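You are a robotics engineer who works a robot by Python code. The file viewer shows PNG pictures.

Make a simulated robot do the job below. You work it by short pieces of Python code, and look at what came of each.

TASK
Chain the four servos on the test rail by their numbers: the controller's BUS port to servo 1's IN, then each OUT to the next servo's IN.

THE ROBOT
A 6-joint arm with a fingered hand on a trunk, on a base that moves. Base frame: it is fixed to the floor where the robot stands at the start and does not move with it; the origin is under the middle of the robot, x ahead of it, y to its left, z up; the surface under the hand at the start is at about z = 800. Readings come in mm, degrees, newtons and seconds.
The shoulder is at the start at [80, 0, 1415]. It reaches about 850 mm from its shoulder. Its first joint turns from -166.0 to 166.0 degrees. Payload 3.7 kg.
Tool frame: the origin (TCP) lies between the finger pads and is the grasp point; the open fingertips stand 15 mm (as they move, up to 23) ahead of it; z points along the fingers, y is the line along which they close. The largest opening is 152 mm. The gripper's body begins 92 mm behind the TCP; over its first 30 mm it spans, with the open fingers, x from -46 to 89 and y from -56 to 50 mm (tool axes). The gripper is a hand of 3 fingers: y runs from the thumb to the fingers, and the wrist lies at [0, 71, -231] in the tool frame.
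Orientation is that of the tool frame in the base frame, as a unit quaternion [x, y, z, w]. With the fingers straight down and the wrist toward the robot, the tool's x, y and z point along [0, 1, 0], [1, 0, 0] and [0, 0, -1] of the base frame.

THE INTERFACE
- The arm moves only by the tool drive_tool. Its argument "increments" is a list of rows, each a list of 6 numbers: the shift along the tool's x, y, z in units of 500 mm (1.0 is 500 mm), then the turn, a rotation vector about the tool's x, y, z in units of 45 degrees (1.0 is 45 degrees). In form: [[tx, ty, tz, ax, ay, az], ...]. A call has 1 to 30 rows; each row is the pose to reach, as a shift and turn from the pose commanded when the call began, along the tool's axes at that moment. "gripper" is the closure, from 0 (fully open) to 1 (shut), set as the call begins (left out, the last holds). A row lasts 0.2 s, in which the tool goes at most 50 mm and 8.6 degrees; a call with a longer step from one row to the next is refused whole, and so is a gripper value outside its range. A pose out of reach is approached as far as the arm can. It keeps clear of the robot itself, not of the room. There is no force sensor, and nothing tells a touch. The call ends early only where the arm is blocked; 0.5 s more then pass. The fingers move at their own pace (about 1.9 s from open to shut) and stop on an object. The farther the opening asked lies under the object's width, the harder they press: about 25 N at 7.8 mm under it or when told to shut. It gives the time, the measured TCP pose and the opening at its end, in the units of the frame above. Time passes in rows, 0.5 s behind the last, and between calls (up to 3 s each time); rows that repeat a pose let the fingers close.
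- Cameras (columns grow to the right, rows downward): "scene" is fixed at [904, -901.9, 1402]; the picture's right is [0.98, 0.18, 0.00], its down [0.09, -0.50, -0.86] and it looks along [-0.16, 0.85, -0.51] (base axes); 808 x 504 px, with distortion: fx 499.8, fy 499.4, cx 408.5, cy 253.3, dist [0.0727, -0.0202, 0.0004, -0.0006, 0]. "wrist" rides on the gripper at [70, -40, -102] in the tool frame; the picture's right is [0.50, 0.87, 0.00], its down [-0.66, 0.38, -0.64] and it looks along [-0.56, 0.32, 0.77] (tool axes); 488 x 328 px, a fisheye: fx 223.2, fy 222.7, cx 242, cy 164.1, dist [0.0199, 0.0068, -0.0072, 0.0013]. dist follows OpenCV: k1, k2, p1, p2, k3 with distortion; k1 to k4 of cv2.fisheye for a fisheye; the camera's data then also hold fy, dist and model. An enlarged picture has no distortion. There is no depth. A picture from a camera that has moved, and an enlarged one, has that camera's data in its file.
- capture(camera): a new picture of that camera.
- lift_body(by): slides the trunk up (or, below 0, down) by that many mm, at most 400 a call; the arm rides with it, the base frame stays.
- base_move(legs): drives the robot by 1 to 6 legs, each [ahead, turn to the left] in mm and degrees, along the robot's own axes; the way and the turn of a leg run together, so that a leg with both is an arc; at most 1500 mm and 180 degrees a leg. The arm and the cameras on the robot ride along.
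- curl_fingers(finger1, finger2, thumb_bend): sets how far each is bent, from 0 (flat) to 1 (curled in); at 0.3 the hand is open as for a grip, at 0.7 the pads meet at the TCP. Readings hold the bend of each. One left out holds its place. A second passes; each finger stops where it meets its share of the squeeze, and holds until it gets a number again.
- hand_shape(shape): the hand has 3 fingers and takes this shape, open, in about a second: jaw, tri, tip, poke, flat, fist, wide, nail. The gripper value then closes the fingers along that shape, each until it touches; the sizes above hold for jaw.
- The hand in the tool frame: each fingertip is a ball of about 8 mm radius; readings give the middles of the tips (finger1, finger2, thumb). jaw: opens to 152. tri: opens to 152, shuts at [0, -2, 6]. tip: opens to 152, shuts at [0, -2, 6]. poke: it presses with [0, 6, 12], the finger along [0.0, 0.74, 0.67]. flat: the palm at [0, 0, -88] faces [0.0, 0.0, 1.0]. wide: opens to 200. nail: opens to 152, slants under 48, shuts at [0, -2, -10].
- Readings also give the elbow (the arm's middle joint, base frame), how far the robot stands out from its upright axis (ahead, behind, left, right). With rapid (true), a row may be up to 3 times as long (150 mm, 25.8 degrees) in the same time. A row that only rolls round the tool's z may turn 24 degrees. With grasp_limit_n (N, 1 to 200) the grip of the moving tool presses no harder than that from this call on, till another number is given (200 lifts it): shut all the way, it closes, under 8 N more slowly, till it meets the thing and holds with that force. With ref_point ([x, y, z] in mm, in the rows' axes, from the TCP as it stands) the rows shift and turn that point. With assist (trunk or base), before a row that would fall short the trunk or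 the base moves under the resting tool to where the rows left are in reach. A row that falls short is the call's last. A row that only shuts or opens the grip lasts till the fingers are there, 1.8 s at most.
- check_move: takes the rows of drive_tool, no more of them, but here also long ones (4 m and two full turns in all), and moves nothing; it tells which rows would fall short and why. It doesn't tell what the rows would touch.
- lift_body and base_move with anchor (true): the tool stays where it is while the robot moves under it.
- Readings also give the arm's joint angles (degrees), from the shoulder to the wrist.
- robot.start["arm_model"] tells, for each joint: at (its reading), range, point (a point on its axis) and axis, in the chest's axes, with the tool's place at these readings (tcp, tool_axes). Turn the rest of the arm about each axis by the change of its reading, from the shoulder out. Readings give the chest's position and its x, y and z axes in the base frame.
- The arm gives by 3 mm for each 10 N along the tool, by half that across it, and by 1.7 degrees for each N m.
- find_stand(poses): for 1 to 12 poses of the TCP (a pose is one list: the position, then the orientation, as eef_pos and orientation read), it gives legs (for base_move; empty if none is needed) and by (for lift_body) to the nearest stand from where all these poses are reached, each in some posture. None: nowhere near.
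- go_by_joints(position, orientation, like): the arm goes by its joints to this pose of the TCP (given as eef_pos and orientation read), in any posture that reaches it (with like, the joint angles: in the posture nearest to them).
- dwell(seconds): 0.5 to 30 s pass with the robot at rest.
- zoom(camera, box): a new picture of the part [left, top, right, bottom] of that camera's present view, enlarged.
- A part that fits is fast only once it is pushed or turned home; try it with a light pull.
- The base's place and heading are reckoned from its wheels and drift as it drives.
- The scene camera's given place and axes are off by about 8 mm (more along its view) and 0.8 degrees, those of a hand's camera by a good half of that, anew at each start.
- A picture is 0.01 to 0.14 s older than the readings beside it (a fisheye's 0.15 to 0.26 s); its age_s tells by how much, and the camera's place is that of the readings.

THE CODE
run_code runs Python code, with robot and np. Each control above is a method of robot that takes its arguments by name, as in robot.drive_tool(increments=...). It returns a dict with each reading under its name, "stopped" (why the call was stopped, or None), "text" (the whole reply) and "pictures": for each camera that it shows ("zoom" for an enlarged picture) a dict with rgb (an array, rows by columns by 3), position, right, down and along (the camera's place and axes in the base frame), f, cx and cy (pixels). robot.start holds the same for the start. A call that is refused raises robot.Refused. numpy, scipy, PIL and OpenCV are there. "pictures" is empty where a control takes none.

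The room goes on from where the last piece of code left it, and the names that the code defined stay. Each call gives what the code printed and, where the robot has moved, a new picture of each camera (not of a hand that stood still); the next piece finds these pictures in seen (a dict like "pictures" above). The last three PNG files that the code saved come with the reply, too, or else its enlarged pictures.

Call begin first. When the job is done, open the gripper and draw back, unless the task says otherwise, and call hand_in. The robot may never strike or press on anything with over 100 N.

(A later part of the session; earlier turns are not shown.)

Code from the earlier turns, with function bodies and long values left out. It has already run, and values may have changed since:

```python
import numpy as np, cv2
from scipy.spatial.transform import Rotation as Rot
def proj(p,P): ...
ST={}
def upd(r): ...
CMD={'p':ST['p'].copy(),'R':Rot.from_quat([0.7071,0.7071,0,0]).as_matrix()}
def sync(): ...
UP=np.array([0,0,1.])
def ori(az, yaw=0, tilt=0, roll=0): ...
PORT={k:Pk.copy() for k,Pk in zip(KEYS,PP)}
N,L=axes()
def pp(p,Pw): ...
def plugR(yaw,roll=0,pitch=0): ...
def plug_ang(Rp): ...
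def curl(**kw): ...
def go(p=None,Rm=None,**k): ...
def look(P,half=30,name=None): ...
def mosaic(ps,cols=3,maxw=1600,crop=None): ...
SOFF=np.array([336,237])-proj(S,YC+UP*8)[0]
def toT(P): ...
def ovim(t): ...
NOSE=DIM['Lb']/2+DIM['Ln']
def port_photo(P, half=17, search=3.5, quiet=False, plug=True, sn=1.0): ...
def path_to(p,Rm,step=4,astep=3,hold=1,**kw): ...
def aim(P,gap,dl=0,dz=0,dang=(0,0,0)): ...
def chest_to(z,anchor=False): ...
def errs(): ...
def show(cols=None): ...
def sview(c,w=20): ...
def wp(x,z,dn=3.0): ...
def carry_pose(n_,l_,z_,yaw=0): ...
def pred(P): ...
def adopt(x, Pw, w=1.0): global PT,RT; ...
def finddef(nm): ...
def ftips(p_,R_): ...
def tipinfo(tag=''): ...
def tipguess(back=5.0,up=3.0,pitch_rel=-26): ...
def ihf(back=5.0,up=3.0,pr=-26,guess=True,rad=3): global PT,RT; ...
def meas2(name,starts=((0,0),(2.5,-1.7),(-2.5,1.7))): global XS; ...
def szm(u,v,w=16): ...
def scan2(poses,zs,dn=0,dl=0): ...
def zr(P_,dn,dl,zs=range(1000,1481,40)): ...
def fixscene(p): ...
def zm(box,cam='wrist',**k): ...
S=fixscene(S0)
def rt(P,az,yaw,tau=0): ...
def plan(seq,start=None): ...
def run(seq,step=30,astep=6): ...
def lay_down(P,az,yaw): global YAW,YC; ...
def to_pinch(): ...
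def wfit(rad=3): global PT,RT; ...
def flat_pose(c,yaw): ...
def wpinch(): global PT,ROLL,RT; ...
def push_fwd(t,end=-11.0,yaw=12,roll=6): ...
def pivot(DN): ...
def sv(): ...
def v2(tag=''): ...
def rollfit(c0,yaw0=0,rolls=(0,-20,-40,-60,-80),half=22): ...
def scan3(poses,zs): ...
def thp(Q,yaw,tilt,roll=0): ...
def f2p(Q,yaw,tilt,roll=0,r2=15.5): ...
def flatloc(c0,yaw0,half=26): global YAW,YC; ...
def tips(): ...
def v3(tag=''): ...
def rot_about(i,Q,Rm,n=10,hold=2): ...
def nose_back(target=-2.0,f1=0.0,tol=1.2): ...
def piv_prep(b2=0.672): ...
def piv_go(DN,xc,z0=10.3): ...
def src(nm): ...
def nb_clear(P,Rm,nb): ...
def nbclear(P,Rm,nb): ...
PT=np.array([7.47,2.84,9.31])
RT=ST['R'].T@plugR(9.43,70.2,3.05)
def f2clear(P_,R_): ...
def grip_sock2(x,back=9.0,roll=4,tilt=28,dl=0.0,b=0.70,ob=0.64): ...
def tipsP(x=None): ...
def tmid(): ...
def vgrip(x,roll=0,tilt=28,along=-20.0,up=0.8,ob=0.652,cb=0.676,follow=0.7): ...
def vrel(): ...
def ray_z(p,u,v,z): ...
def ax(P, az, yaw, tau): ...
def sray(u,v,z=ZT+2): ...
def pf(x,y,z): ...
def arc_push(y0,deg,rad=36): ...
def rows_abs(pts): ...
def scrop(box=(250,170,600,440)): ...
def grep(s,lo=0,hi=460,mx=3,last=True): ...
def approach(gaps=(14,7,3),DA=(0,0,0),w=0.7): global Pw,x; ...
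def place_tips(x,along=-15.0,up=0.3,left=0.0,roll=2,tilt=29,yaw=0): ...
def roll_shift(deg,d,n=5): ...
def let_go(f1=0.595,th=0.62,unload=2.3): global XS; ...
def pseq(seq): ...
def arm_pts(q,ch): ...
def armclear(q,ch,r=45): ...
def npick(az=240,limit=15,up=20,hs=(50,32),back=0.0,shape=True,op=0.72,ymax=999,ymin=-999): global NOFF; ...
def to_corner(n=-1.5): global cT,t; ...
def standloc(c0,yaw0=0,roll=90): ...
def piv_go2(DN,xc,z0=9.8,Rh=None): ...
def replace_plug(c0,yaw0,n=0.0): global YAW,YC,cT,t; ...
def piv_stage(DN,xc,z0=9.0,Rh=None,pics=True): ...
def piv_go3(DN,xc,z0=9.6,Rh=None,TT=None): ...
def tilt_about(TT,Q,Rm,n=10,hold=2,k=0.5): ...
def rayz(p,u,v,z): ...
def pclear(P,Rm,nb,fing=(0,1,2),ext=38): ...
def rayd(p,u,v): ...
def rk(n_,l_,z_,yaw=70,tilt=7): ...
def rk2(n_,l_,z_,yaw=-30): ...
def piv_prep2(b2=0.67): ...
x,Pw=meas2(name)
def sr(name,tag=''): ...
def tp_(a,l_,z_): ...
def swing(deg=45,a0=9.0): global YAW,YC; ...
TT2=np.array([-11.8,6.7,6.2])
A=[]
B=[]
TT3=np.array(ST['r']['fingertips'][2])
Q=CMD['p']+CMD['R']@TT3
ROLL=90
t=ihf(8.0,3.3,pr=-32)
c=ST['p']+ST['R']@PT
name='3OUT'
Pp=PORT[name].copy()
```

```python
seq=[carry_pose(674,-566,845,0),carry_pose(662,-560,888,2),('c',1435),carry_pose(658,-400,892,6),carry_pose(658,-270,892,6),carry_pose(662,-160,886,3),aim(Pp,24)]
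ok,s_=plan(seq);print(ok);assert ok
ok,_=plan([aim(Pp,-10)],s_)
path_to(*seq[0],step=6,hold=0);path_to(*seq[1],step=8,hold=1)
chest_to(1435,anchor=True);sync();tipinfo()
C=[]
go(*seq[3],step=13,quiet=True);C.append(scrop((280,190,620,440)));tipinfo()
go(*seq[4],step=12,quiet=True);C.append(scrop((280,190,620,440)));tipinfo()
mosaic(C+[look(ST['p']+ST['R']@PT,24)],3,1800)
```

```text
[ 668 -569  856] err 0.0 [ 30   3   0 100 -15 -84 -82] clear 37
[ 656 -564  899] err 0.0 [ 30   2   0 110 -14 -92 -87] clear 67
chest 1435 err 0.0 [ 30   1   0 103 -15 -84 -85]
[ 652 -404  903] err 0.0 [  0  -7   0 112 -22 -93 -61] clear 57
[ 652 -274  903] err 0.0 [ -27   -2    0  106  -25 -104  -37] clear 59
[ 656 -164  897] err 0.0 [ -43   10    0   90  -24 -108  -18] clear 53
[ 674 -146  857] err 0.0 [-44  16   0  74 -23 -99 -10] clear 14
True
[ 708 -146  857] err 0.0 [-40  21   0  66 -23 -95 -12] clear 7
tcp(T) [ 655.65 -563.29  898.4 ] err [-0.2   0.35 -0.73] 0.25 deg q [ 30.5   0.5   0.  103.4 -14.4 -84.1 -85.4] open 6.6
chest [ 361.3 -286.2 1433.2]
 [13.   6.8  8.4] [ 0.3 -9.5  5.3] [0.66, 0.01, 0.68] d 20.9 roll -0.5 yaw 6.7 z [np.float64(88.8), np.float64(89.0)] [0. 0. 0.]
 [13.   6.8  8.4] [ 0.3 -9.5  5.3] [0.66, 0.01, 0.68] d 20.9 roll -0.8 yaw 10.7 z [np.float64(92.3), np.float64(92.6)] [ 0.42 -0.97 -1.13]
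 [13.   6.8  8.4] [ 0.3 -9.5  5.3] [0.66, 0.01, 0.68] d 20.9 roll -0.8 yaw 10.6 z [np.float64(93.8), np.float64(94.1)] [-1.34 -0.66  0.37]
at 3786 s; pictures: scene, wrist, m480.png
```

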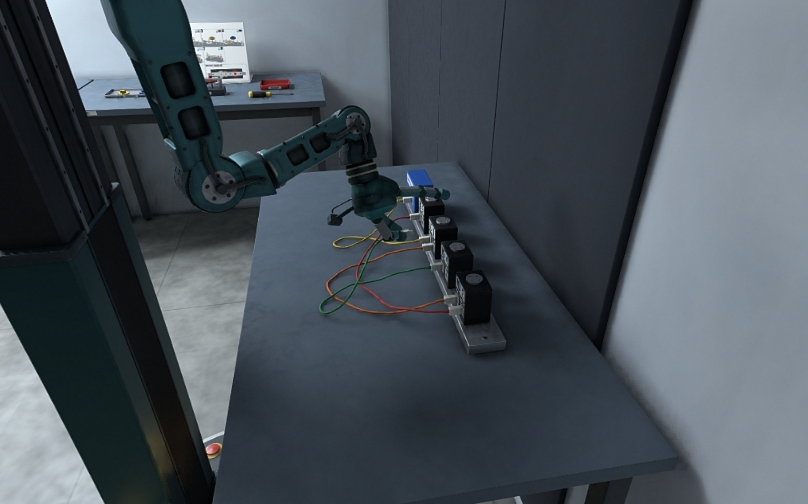

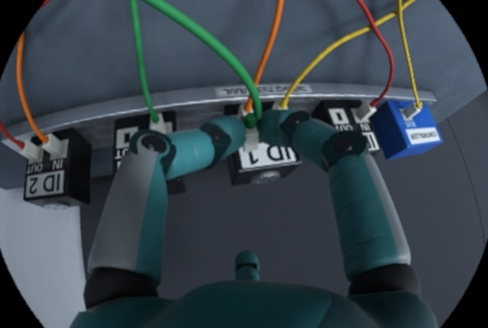

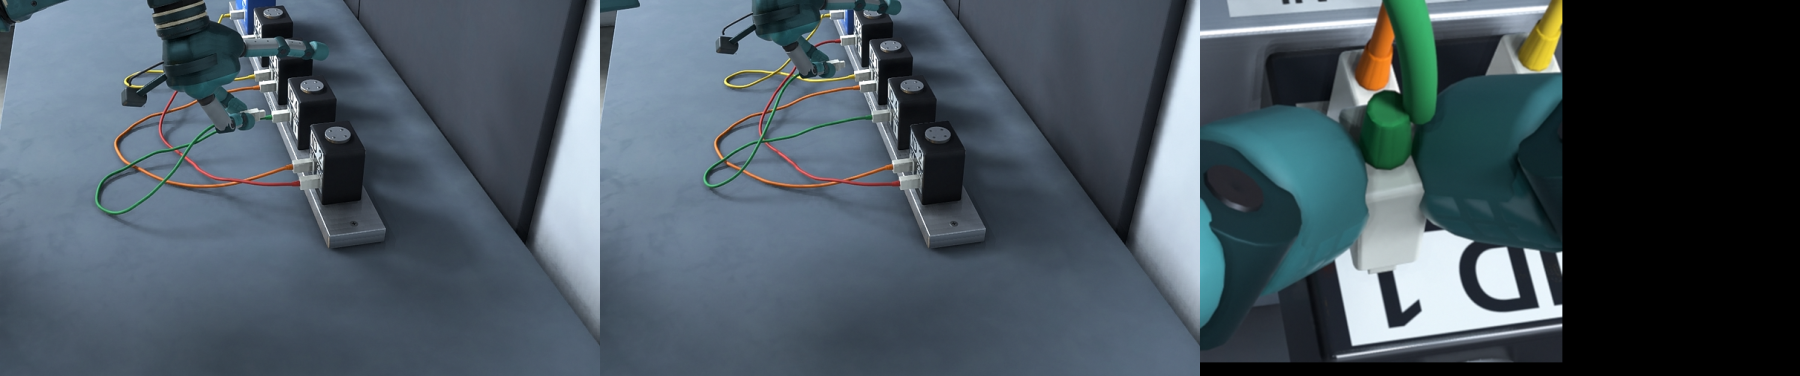

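```python
for nm in ['ihf','carry_pose','aim','approach','meas2','port_photo','rock','let_go','sr','show','st','nbclear','place_tips','go','plan','run','path_to']:
    try:
        print(src(nm)); print('-----')
    except Exception as e:
        print(nm,'ERR',e)
```

```text
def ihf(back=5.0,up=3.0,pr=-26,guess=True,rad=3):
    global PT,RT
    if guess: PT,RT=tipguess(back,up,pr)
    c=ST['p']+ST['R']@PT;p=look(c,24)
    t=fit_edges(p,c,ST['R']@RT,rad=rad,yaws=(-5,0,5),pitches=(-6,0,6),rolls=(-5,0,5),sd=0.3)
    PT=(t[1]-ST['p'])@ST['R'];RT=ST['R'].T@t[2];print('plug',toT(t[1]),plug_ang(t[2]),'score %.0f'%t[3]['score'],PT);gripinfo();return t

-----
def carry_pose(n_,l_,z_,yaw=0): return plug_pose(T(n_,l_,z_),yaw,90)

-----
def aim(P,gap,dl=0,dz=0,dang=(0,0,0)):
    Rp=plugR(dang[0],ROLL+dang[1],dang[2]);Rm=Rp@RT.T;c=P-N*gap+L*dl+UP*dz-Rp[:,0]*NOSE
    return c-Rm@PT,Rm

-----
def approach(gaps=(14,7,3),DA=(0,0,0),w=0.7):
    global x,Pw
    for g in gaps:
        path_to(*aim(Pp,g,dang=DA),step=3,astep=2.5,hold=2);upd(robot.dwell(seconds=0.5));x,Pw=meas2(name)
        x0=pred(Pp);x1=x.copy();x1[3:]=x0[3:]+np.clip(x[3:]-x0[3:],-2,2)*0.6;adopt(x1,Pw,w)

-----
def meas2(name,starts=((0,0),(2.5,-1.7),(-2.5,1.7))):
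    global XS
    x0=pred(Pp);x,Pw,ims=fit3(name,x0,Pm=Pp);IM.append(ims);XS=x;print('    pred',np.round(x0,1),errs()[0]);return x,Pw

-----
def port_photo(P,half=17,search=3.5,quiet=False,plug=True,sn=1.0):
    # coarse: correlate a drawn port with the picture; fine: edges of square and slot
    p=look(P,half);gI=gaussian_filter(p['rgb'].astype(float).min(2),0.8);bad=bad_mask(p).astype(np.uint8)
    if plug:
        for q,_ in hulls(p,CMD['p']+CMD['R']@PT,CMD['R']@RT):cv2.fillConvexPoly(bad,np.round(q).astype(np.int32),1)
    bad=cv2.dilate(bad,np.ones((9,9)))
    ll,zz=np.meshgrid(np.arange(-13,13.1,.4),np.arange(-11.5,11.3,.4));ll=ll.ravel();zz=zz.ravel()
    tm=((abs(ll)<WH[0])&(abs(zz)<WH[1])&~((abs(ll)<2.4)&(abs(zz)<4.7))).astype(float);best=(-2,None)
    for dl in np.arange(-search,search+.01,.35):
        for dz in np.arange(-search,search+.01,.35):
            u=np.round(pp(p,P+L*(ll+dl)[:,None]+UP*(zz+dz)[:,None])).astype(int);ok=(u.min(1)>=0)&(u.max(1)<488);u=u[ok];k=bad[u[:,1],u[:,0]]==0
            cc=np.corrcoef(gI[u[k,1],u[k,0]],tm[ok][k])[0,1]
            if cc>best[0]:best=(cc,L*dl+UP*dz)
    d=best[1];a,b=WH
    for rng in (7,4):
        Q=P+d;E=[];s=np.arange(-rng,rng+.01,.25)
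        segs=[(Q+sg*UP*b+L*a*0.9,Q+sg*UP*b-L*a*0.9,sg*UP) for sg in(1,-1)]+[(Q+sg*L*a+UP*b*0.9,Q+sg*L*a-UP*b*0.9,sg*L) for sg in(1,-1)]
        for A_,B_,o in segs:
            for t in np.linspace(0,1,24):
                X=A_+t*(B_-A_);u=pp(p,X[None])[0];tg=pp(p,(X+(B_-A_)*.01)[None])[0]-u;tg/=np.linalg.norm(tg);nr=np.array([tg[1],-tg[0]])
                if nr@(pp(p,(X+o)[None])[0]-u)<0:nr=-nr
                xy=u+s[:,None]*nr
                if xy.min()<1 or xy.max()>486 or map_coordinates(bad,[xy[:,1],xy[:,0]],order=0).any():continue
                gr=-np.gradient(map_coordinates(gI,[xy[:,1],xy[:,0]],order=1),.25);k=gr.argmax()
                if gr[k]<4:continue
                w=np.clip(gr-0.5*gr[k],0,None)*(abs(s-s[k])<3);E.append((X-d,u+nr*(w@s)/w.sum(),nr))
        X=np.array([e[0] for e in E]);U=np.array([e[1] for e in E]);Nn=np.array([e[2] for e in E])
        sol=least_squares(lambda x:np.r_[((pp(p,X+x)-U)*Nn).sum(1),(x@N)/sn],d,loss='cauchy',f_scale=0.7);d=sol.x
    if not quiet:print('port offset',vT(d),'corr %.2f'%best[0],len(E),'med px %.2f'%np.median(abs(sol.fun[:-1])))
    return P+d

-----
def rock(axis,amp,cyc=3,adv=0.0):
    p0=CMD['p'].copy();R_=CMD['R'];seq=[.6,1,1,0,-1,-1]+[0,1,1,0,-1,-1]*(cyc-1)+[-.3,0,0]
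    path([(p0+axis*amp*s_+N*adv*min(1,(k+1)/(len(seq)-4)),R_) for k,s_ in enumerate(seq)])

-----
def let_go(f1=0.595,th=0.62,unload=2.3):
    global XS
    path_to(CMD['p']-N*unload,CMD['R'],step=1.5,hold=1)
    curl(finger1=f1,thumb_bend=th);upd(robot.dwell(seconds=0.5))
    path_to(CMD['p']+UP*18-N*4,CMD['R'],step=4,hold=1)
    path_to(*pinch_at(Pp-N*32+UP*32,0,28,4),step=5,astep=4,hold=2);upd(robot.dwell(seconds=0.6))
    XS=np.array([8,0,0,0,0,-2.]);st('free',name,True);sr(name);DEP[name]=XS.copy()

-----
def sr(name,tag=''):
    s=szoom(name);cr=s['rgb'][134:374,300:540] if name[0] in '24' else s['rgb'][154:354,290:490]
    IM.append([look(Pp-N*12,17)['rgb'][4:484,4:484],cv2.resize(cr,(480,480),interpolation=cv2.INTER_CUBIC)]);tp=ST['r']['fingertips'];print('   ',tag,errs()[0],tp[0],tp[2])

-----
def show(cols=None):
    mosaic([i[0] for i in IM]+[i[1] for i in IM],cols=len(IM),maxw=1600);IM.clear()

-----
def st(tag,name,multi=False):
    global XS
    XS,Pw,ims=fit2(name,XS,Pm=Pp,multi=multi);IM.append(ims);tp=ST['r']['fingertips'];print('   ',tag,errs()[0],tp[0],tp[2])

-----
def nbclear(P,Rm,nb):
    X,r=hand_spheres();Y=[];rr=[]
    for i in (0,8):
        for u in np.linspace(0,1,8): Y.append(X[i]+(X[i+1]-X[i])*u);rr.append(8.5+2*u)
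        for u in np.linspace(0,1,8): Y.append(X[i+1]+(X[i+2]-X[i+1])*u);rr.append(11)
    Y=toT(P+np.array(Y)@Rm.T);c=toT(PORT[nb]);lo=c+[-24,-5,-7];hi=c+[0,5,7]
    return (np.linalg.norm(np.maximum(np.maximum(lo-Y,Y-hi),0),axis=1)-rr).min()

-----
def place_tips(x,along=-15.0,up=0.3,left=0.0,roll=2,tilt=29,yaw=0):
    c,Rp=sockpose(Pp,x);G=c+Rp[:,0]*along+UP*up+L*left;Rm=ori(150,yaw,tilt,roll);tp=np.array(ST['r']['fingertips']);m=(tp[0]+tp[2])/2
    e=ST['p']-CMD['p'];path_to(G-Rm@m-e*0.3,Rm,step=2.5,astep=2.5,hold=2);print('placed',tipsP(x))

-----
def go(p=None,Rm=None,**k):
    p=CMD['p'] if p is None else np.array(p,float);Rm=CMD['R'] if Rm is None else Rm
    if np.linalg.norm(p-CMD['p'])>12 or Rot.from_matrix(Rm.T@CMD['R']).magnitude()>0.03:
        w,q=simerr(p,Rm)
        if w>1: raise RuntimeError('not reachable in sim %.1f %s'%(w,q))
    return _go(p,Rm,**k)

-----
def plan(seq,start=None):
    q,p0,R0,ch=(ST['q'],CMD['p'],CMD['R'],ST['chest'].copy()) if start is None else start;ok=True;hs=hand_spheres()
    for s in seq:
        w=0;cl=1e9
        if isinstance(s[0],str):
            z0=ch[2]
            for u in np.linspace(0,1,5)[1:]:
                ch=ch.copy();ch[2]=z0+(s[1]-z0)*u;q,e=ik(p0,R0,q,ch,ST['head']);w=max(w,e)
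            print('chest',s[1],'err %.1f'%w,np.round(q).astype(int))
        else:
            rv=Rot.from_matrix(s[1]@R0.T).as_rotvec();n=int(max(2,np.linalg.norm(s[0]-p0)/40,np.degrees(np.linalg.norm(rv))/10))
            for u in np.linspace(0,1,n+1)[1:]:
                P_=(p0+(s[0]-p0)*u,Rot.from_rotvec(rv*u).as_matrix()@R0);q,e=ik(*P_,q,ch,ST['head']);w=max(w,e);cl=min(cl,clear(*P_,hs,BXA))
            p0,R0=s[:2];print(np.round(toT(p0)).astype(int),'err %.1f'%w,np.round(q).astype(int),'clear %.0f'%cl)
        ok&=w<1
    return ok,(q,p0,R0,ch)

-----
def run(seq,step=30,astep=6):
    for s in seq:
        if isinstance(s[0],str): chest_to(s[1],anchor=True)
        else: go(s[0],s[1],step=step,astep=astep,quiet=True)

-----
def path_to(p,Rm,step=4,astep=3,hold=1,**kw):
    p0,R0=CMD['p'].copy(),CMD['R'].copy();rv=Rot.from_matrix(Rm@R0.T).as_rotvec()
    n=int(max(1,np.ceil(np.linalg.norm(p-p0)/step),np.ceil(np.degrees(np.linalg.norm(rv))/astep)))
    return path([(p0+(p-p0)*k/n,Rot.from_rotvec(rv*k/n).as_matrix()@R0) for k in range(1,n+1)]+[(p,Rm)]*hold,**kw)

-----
at 3786 s; pictures: none, as the robot has not moved
```

```python
print(toT(ST['p']),ST['r']['fingertips'],PT,name,toT(Pp))
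t=ihf(guess=False)
from PIL import Image
s=robot.capture(camera='scene')['pictures']['scene']['rgb'];Image.fromarray(s).save('s.png')
w=robot.capture(camera='wrist')['pictures']['wrist']['rgb'];Image.fromarray(w).resize((976,656),Image.BICUBIC).save('w.png')
print(src('scrop'),src('szm'),src('szoom'),src('look'))
```

```text
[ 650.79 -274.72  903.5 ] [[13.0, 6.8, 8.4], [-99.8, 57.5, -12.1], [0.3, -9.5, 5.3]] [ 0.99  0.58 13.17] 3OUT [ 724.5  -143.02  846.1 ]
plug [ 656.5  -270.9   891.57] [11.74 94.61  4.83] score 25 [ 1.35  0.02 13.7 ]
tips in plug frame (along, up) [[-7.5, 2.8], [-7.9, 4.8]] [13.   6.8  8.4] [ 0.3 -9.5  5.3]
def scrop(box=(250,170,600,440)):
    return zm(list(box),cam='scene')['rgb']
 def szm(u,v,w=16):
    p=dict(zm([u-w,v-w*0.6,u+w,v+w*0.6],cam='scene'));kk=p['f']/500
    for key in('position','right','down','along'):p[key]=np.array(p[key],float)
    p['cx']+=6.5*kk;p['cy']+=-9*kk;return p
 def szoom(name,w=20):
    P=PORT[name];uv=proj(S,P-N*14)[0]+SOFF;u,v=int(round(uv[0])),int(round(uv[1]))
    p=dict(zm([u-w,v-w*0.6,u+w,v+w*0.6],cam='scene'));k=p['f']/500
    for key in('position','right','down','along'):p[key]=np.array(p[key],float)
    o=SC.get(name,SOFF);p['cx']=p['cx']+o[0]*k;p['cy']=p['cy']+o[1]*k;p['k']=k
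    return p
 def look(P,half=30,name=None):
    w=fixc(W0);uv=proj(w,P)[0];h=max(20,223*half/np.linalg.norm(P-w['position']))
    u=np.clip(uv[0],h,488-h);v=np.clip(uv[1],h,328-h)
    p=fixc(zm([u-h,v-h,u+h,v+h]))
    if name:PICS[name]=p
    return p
at 3786 s; pictures: s.png, w.png
```

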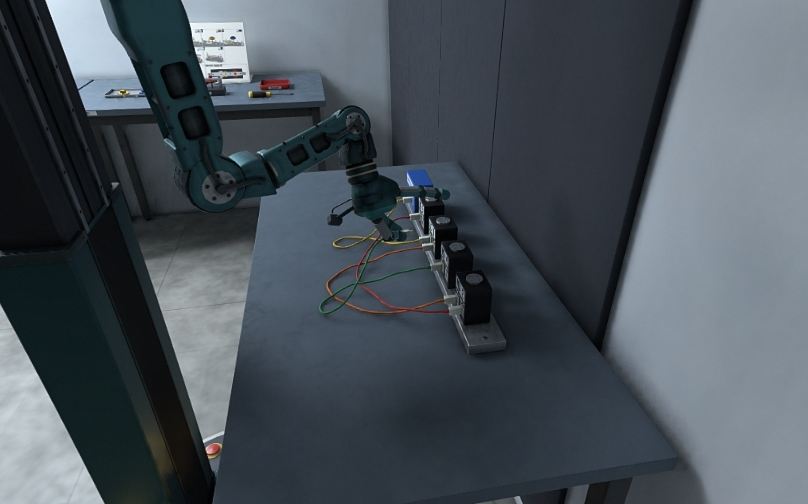

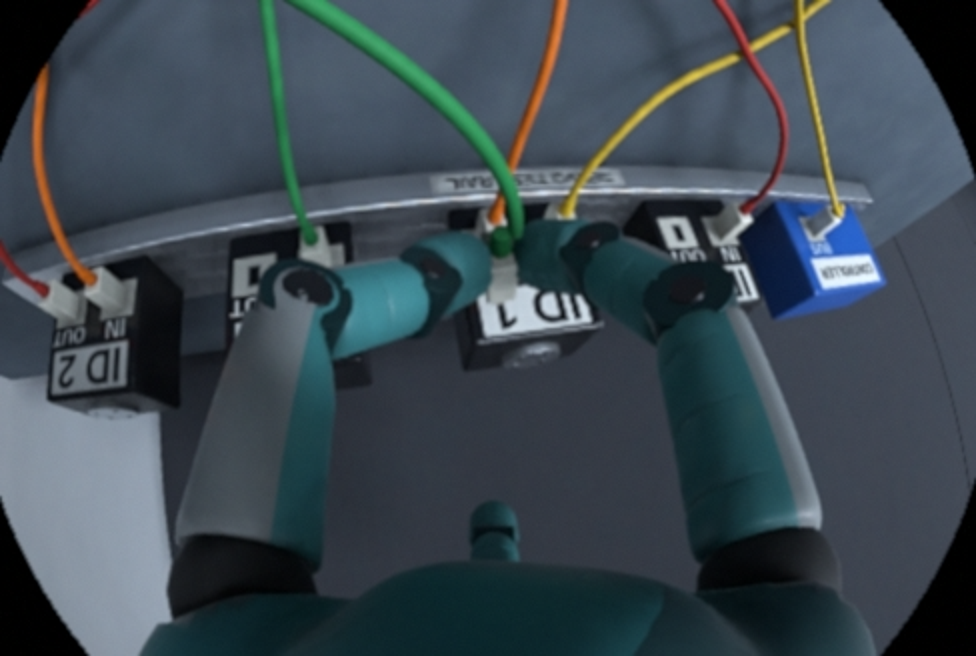

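```python
c=ST['p']+ST['R']@PT
a=look(c,28)['rgb'];uv=proj(S,c)[0]+SOFF;b=szm(int(uv[0]),int(uv[1]),24)['rgb']
cc=scrop((300,190,520,330))
mosaic([a,cv2.resize(b,(782,488)),cv2.resize(cc,(782,488))],cols=2,maxw=1600)
print(src('fit_edges'));print(src('tipguess'));print(src('mosaic'))
```

```text
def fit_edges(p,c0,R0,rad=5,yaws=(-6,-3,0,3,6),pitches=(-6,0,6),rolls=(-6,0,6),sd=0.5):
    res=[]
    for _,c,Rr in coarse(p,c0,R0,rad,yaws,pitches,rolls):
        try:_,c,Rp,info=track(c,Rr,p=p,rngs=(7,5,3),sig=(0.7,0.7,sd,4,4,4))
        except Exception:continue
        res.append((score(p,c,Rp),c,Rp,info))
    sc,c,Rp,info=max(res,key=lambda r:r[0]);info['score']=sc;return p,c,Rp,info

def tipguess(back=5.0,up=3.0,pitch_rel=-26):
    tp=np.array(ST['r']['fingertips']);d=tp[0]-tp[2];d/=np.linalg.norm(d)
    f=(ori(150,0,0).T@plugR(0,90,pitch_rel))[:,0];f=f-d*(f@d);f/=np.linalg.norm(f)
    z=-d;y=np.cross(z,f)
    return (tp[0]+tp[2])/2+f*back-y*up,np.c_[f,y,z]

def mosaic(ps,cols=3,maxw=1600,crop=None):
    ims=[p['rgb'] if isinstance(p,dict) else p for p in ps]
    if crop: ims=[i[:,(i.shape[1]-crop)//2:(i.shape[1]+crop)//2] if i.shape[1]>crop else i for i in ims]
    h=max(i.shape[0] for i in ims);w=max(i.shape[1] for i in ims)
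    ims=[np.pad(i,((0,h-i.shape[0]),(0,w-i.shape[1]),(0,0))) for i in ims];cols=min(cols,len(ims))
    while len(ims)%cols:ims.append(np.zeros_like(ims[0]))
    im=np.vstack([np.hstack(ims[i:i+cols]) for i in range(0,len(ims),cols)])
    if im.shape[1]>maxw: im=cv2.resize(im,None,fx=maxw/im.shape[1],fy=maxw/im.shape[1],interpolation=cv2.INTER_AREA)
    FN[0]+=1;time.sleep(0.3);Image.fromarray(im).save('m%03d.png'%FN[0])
at 3786 s; pictures: m481.png
```

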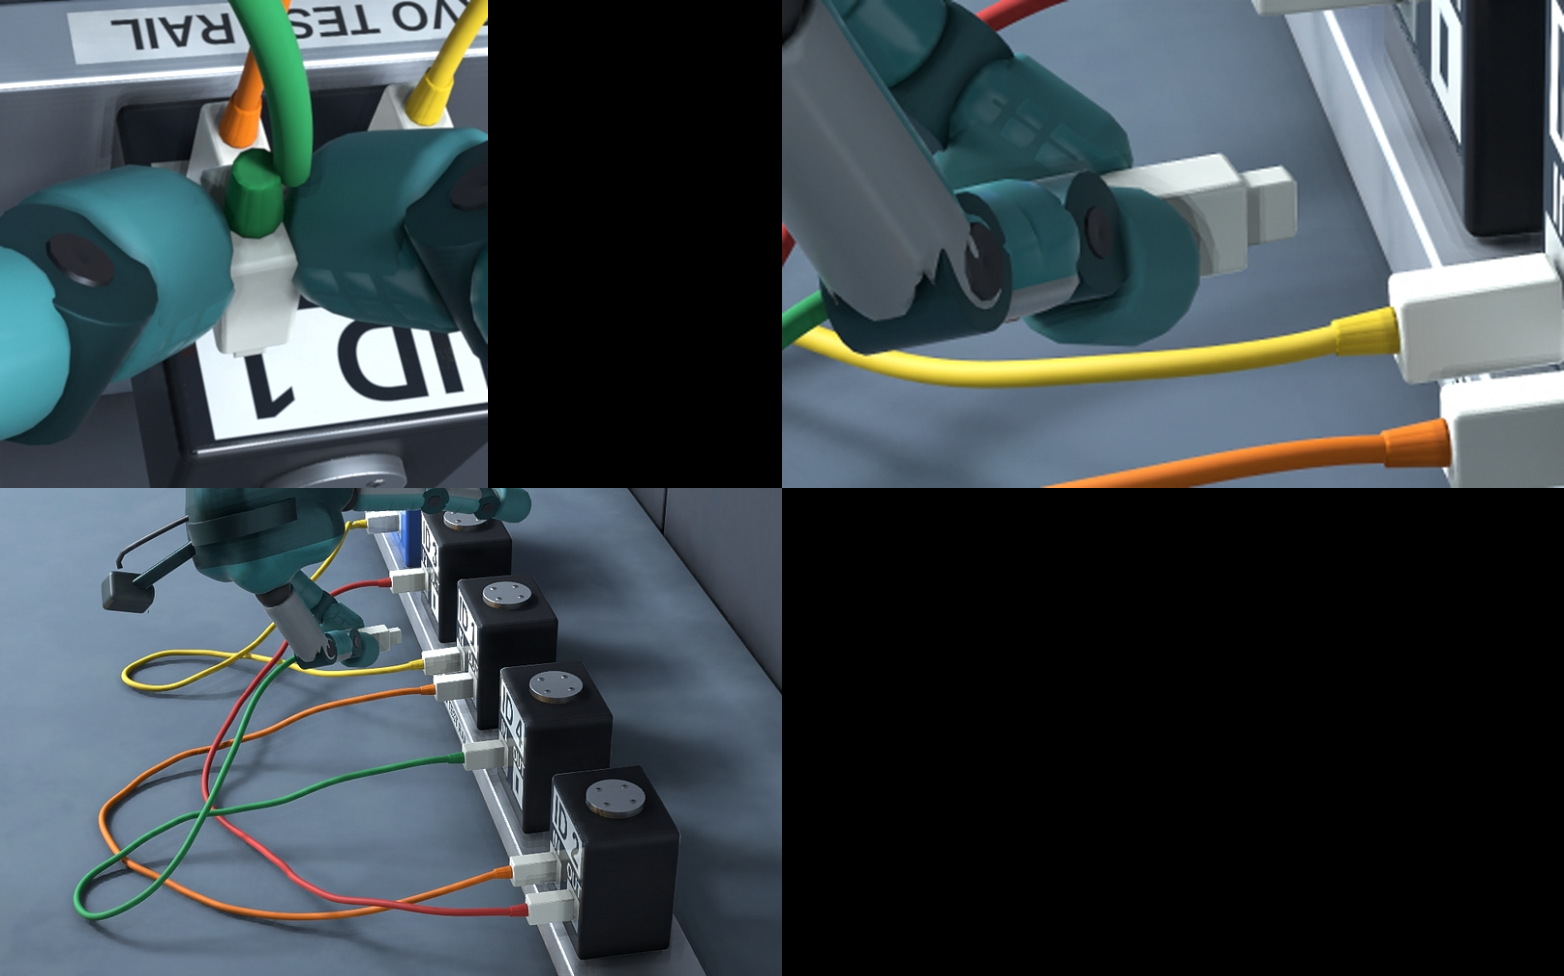

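```python
Rp=ST['R']@RT;c=ST['p']+ST['R']@PT
b0=c-Rp[:,0]*22
p=look(b0,16);a=p['rgb'].copy()
p2=look(b0,60);a2=p2['rgb'].copy()
print(NOSE)
for k in (12,22,32):
    u=pp(p,(c-Rp[:,0]*k)[None])[0];print(k,u)
uv=proj(S,c-Rp[:,0]*40)[0]+SOFF;b=szm(int(uv[0]),int(uv[1]),24)['rgb']
mosaic([a,a2,cv2.resize(b,(488,304))],cols=3,maxw=1600)
```

```text
19.8
12 [251.21 335.73]
22 [243.53 253.4 ]
32 [234.53 156.94]
at 3786 s; pictures: m482.png
```

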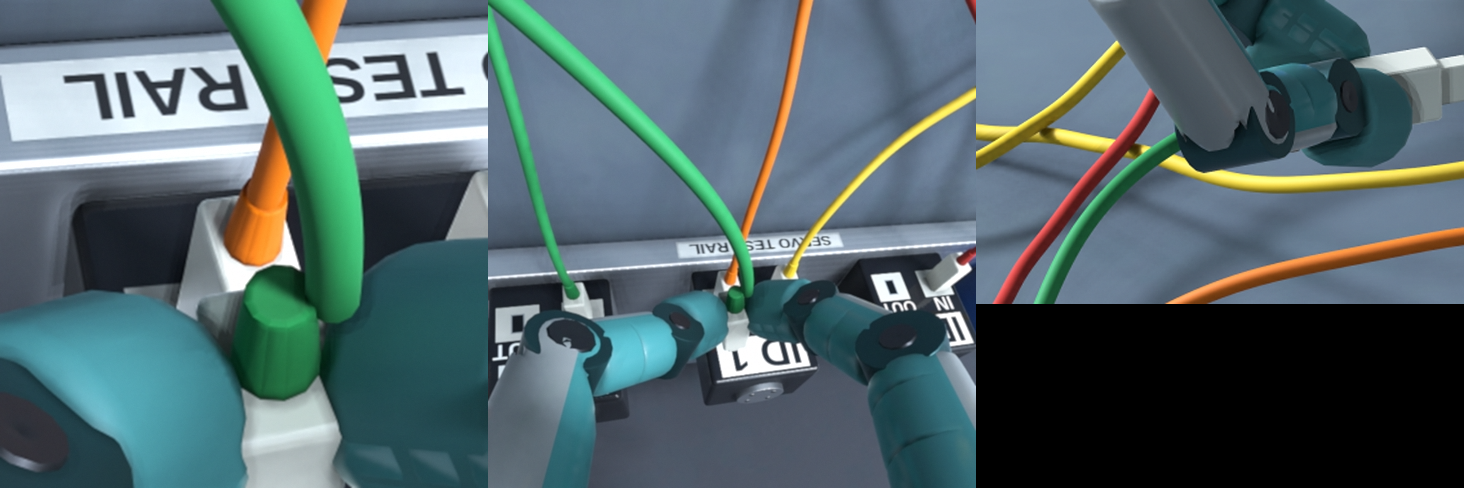

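```python
s5=carry_pose(662,-160,886,3)
ok,_=plan([s5,aim(Pp,24)])
if ok:
    go(s5[0],s5[1],step=10,astep=3,quiet=True);upd(robot.dwell(seconds=0.6))
    t=ihf(guess=False)
    c=ST['p']+ST['R']@PT
    a=look(c,28)['rgb'];uv=proj(S,c)[0]+SOFF;b=szm(int(uv[0]),int(uv[1]),24)['rgb']
    cc=scrop((300,170,520,320))
    mosaic([a,cv2.resize(b,(782,488)),cv2.resize(cc,(782,488))],cols=2,maxw=1600)
```

```text
[ 657 -162  899] err 2.9 [ -44   16    0   83  -25 -115  -13] clear 49
[ 675 -145  859] err 0.0 [ -44   23    0   65  -22 -106   -5] clear 9
at 3786 s; pictures: none, as the robot has not moved
```

```python
print(src('gripinfo'));print(src('plug_pose'));print(src('ori'));print(src('plugR'));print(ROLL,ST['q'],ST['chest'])
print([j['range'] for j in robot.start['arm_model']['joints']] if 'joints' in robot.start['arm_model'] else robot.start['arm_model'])
print(seq[5][0],toT(seq[5][0]))
plan([seq[5],seq[6]])
for a in [(662,-160,880,0),(668,-160,876,0),(660,-160,875,3)]:
    plan([carry_pose(*a),aim(Pp,24)])
```

```text
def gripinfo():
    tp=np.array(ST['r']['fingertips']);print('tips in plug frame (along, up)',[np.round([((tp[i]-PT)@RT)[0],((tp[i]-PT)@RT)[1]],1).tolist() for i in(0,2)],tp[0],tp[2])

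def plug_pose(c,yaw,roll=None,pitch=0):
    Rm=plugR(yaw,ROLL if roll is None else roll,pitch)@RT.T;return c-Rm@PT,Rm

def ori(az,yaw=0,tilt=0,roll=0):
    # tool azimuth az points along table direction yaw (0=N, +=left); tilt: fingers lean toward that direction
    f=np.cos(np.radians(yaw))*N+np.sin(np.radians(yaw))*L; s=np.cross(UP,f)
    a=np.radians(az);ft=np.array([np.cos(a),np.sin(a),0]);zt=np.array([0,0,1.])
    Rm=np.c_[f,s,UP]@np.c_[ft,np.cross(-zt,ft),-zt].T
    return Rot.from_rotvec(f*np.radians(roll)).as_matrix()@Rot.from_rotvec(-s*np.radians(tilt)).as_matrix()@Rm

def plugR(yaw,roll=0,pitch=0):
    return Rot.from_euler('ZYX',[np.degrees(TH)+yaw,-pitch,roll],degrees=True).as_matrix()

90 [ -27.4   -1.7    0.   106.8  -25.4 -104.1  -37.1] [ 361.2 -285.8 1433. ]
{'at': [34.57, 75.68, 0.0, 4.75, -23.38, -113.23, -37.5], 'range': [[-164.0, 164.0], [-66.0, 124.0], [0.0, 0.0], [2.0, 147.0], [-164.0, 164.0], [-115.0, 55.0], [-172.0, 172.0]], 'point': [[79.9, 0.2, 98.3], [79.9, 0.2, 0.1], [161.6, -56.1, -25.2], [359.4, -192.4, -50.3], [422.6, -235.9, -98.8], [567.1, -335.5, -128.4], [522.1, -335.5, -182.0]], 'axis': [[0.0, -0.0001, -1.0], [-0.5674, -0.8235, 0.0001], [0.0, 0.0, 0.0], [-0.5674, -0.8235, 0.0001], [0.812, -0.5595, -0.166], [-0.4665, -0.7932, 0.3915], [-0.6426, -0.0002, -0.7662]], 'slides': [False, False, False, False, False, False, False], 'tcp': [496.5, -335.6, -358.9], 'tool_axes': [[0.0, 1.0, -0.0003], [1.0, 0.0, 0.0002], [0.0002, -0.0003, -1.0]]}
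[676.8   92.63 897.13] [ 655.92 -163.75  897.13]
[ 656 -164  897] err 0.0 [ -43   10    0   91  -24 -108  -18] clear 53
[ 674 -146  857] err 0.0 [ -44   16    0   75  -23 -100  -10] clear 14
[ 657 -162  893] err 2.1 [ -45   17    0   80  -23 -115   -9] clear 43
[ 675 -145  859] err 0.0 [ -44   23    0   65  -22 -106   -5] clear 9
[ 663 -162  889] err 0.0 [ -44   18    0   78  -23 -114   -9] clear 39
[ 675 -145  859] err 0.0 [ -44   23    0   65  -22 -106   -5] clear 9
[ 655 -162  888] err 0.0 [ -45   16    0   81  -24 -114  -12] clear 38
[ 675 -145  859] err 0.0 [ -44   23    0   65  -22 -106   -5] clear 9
at 3786 s; pictures: none, as the robot has not moved
```

```python
RT=(seq[5][1].T@plugR(3,90,0));PT=np.array([0.99,0.58,13.17])
go(seq[5][0],seq[5][1],step=10,astep=3,quiet=True);upd(robot.dwell(seconds=0.6))
PT0,RT0=PT.copy(),RT.copy()
t=ihf(guess=False)
c=ST['p']+ST['R']@PT
a=look(c,28)['rgb'];uv=proj(S,c)[0]+SOFF;b=szm(int(uv[0]),int(uv[1]),24)['rgb']
cc=scrop((300,170,520,320))
mosaic([a,cv2.resize(b,(782,488)),cv2.resize(cc,(782,488))],cols=2,maxw=1600)
```

```text
plug [ 660.38 -160.56  886.83] [ 6.28 88.73 -0.68] score 43 [ 0.08  0.8  12.25]
tips in plug frame (along, up) [[-8.9, 1.4], [-8.3, 1.1]] [13.   6.8  8.4] [ 0.3 -9.5  5.3]
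at 3790 s; pictures: scene, wrist, m483.png
```

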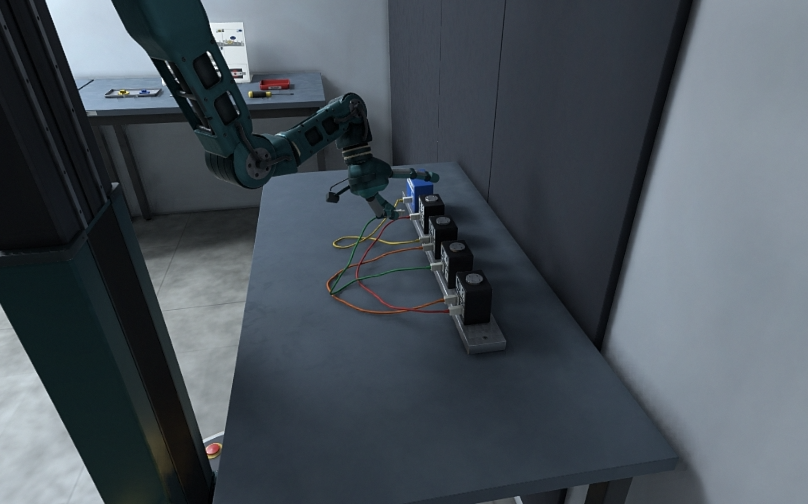

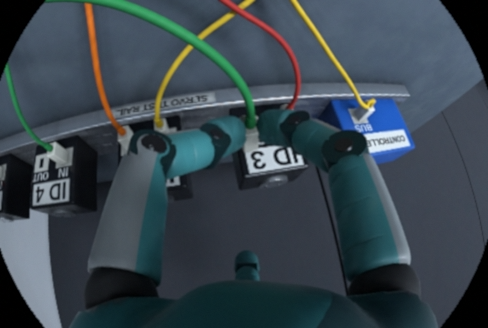

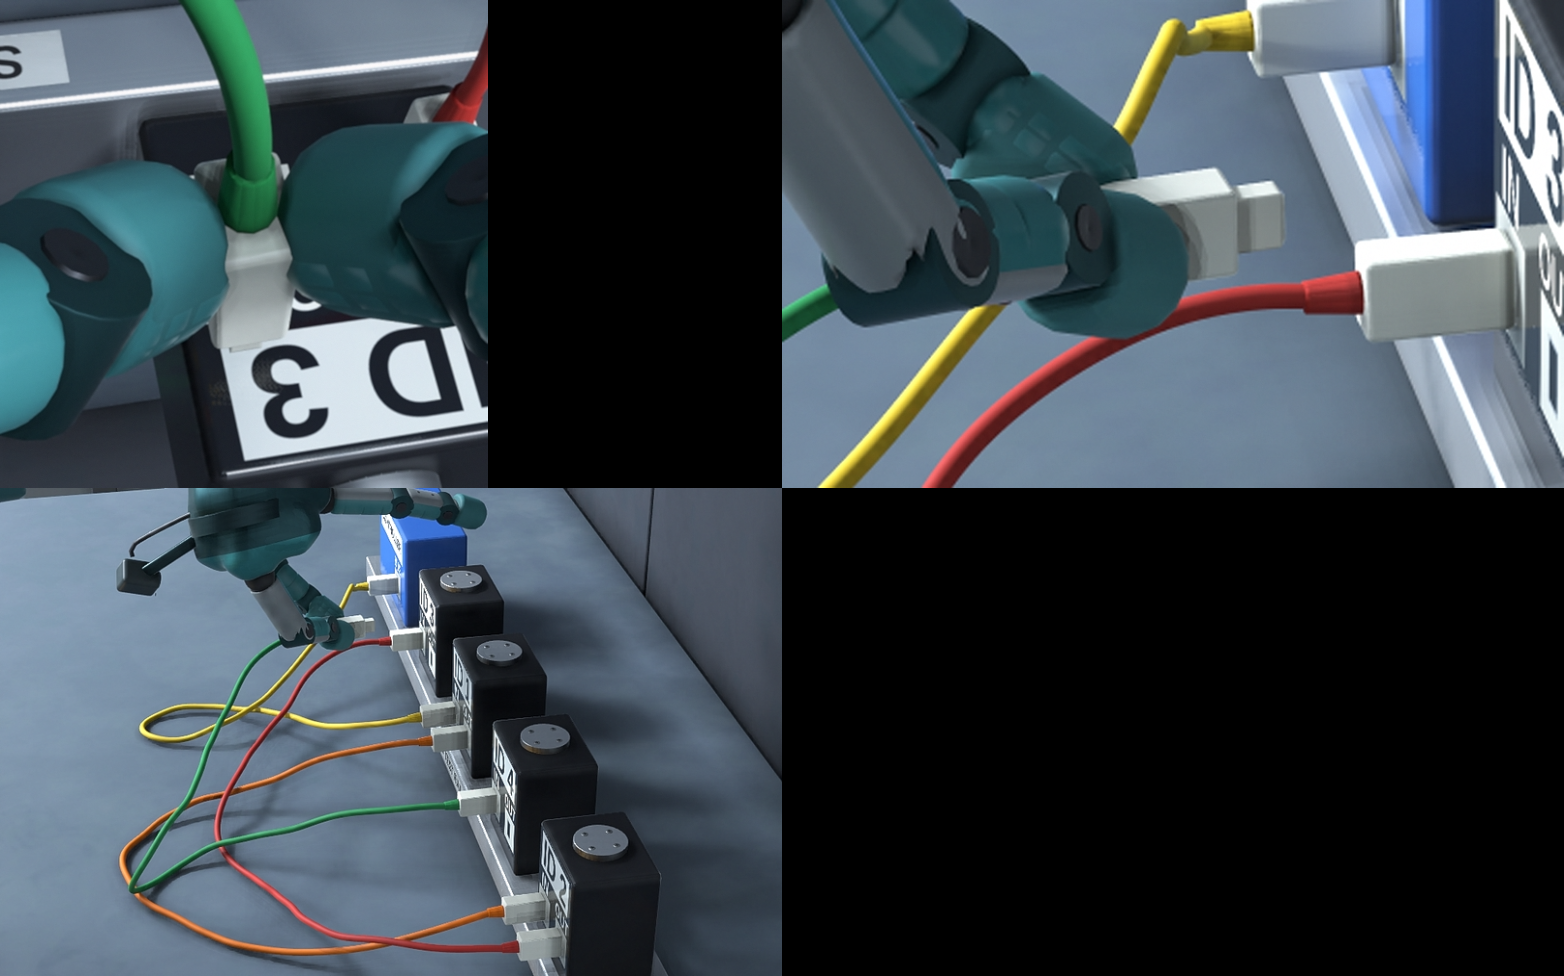

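```python
a24=aim(Pp,24);ok,_=plan([a24]);print('nb',nbclear(*a24,'3IN'),nbclear(*aim(Pp,-3),'3IN'),nbclear(*aim(Pp,-8),'3IN'))
if ok:
    go(a24[0],a24[1],step=6,astep=3,quiet=True);upd(robot.dwell(seconds=0.6))
    t=ihf(guess=False)
    Pq=port_photo(PORT[name]);print(toT(Pq))
    sr(name);show()
print(src('fit3'));print(src('adopt'));print(src('pred'));print(src('errs'))
```

```text
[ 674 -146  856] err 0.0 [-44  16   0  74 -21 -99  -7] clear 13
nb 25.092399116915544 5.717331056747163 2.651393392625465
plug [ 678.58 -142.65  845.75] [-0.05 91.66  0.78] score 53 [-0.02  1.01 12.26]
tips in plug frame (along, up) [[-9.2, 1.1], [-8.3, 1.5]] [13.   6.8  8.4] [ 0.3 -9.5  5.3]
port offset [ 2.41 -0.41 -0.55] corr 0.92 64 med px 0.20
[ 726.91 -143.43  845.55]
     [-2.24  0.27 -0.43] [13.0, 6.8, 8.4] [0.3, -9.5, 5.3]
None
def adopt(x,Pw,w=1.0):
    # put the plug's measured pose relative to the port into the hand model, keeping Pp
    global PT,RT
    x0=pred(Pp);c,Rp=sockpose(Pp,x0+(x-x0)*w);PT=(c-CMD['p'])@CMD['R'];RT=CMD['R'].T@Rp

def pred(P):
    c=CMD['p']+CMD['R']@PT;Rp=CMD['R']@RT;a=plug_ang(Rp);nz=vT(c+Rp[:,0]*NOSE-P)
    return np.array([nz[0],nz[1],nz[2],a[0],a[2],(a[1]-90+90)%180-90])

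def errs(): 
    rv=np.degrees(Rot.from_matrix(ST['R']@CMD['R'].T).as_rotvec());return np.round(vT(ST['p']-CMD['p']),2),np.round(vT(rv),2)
at 3793 s; pictures: scene, wrist, m484.png
```

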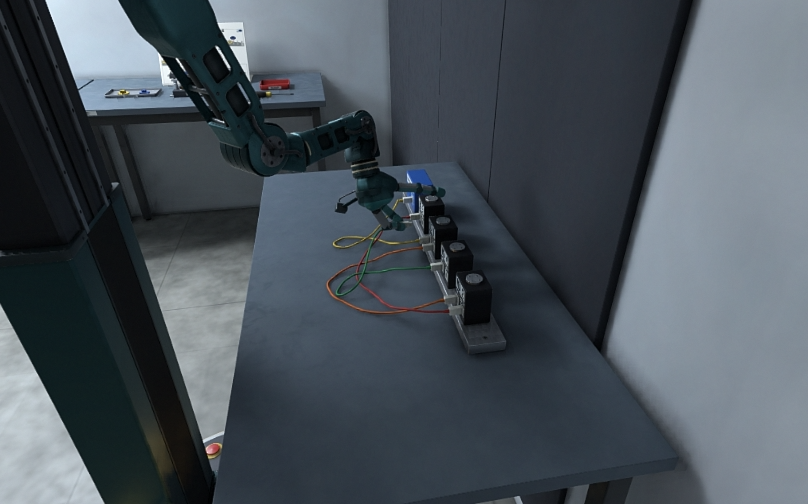

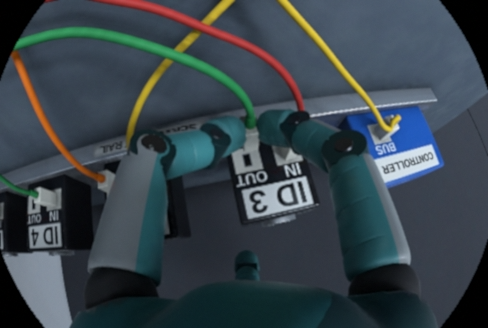

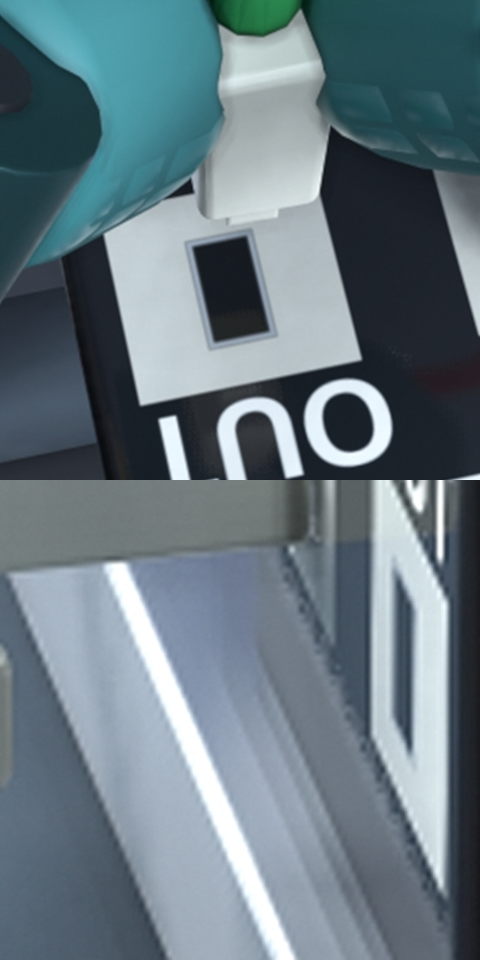

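```python
upd(robot.dwell(seconds=0.6));print(errs(),ST['q'],ST['chest'])
tp=np.array(ST['r']['fingertips']);print([np.round(toT(ST['p']+ST['R']@x),1) for x in tp])
path_to(CMD['p']-N*5,CMD['R'],step=2.5,hold=2);upd(robot.dwell(seconds=0.6));print(errs(),ST['q'],ST['chest'])
print(toT(np.array(ST['r']['elbow'])) if 'elbow' in ST['r'] else ST['r'].keys())
```

```text
(array([-2.37,  0.21, -0.53]), array([-0.31,  0.36,  0.39])) [-44.   15.5   0.   74.4 -21.5 -99.8  -7.2] [ 361.3 -286.  1433. ]
[array([ 669.2, -131.2,  846.9]), array([ 763.3, -160.1,  924.6]), array([ 670.1, -152.1,  846.8])]
(array([-1.64,  0.28, -1.13]), array([-0.29,  0.13,  0.26])) [ -44.5   14.9    0.    75.4  -21.4 -100.2   -6.8] [ 361.3 -286.  1433. ]
[ 389.82 -311.85 1113.3 ]
at 3795 s; pictures: scene, wrist
```

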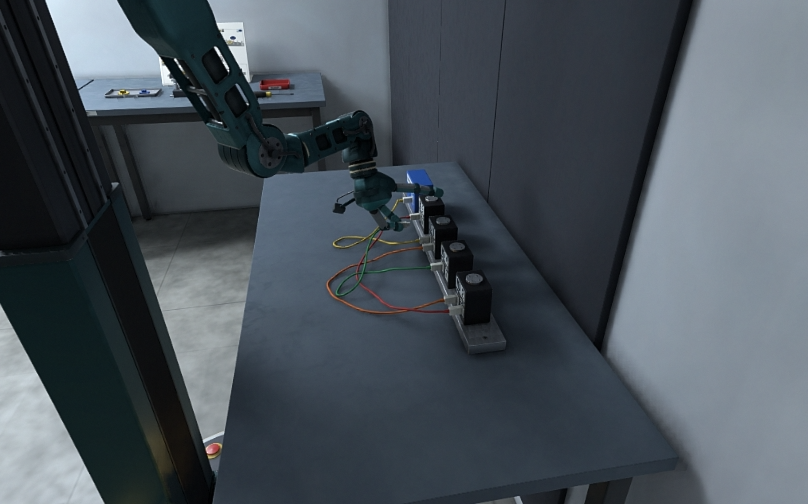

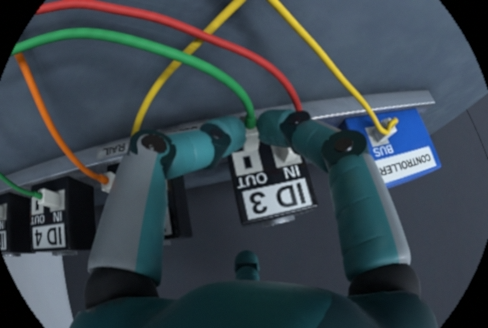

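```python
print(src('sync'))
CMD['p']=CMD['p']+N*(-1.9)+L*0.25+UP*(-0.8)
Pp=Pq.copy()
t=ihf(guess=False)
approach((14,7))
sr(name);show()
```

```text
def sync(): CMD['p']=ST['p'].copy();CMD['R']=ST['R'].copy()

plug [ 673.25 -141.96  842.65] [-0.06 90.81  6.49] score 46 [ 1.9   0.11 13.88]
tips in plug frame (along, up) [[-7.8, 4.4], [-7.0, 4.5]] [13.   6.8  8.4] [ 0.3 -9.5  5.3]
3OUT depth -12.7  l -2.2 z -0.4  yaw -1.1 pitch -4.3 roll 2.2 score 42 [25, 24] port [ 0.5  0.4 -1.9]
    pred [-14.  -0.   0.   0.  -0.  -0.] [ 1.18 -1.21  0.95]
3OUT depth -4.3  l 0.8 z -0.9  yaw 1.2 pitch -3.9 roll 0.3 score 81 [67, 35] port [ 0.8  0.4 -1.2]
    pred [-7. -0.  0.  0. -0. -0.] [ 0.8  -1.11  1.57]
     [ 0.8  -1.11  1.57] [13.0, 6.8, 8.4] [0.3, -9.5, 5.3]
at 3799 s; pictures: scene, wrist, m485.png
```

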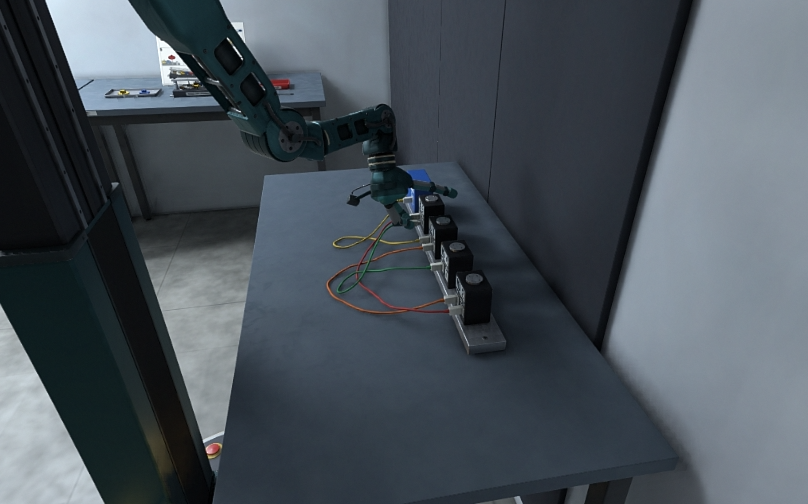

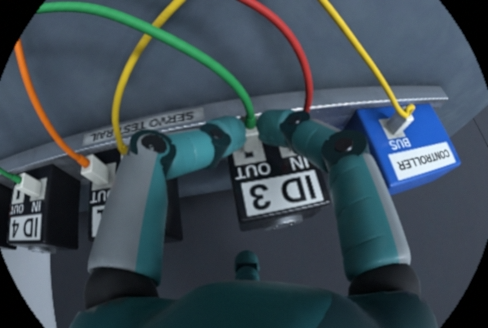

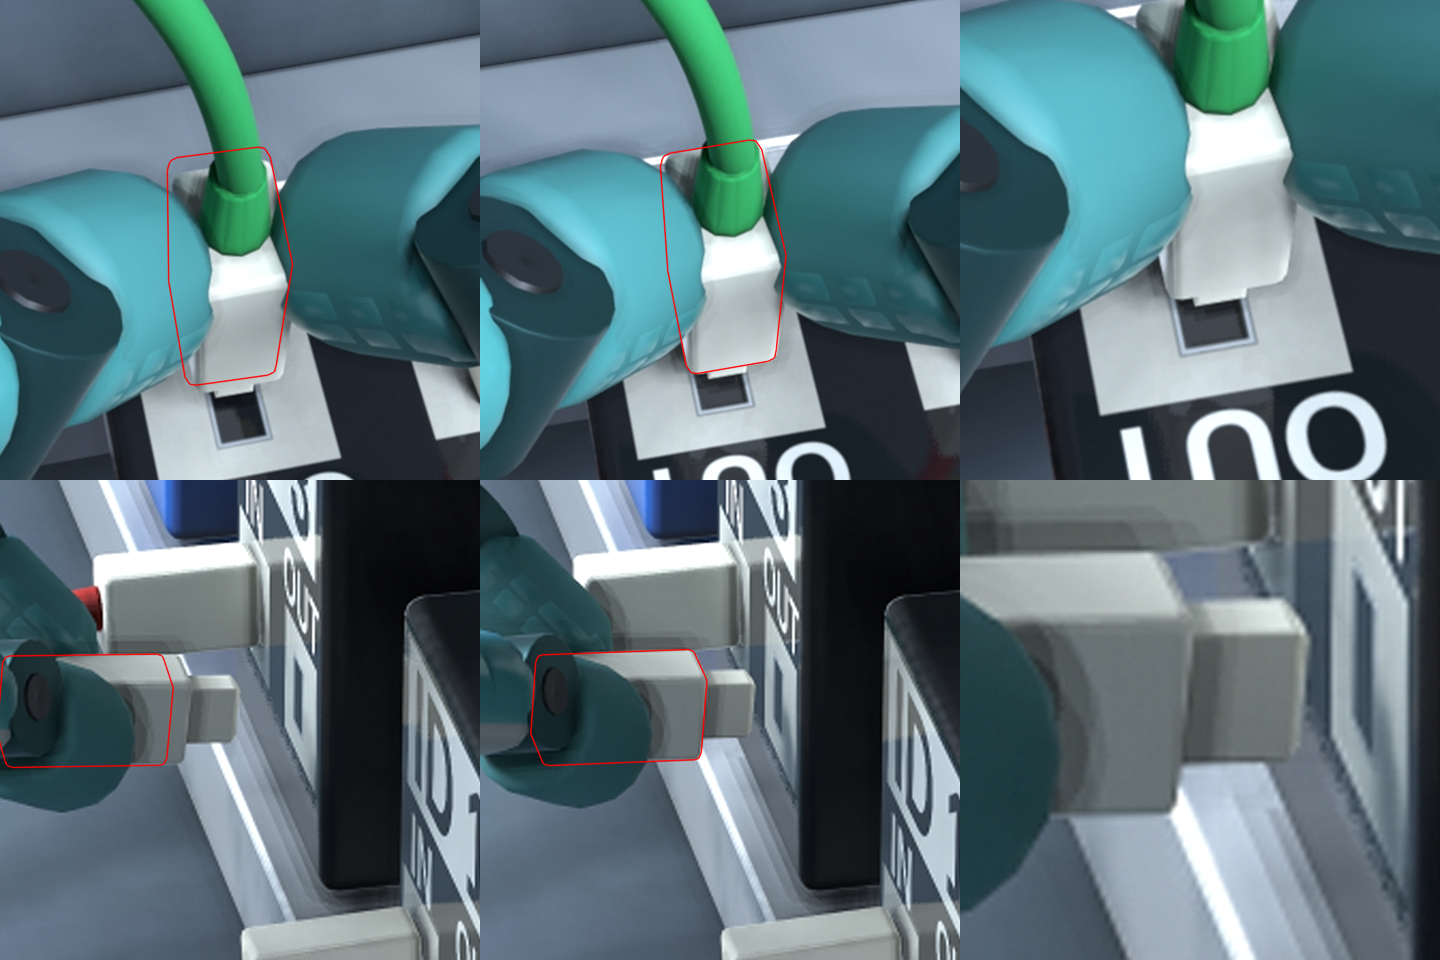

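```python
x1=x.copy();adopt(x1,Pw,1.0)
path_to(*aim(Pp,5),step=2,astep=1.5,hold=2);upd(robot.dwell(seconds=0.5));x,Pw=meas2(name)
x0=pred(Pp);x1=x.copy();x1[3:]=x0[3:]+np.clip(x[3:]-x0[3:],-2,2)*0.6;adopt(x1,Pw,0.7)
path_to(*aim(Pp,2.5),step=2,astep=1.5,hold=2);upd(robot.dwell(seconds=0.5));x,Pw=meas2(name)
print(nbclear(ST['p'],ST['R'],'3IN'))
sr(name);show()
```

```text
3OUT depth -5.7  l -0.6 z 1.0  yaw -0.4 pitch 2.6 roll -0.9 score 57 [48, 35] port [ 0.5  0.8 -1.1]
    pred [-5. -0.  0.  0. -0. -0.] [ 0.9  -0.15  0.57]
3OUT depth -3.1  l 0.3 z 1.1  yaw -0.6 pitch 4.6 roll -0.7 score 50 [48, 24] port [ 0.5  0.2 -1. ]
    pred [-2.5 -0.   0.   0.  -0.  -0. ] [ 1.27 -0.78  1.19]
8.50854497090175
     [ 1.27 -0.78  1.19] [13.0, 6.8, 8.4] [0.3, -9.5, 5.3]
at 3802 s; pictures: scene, wrist, m486.png
```

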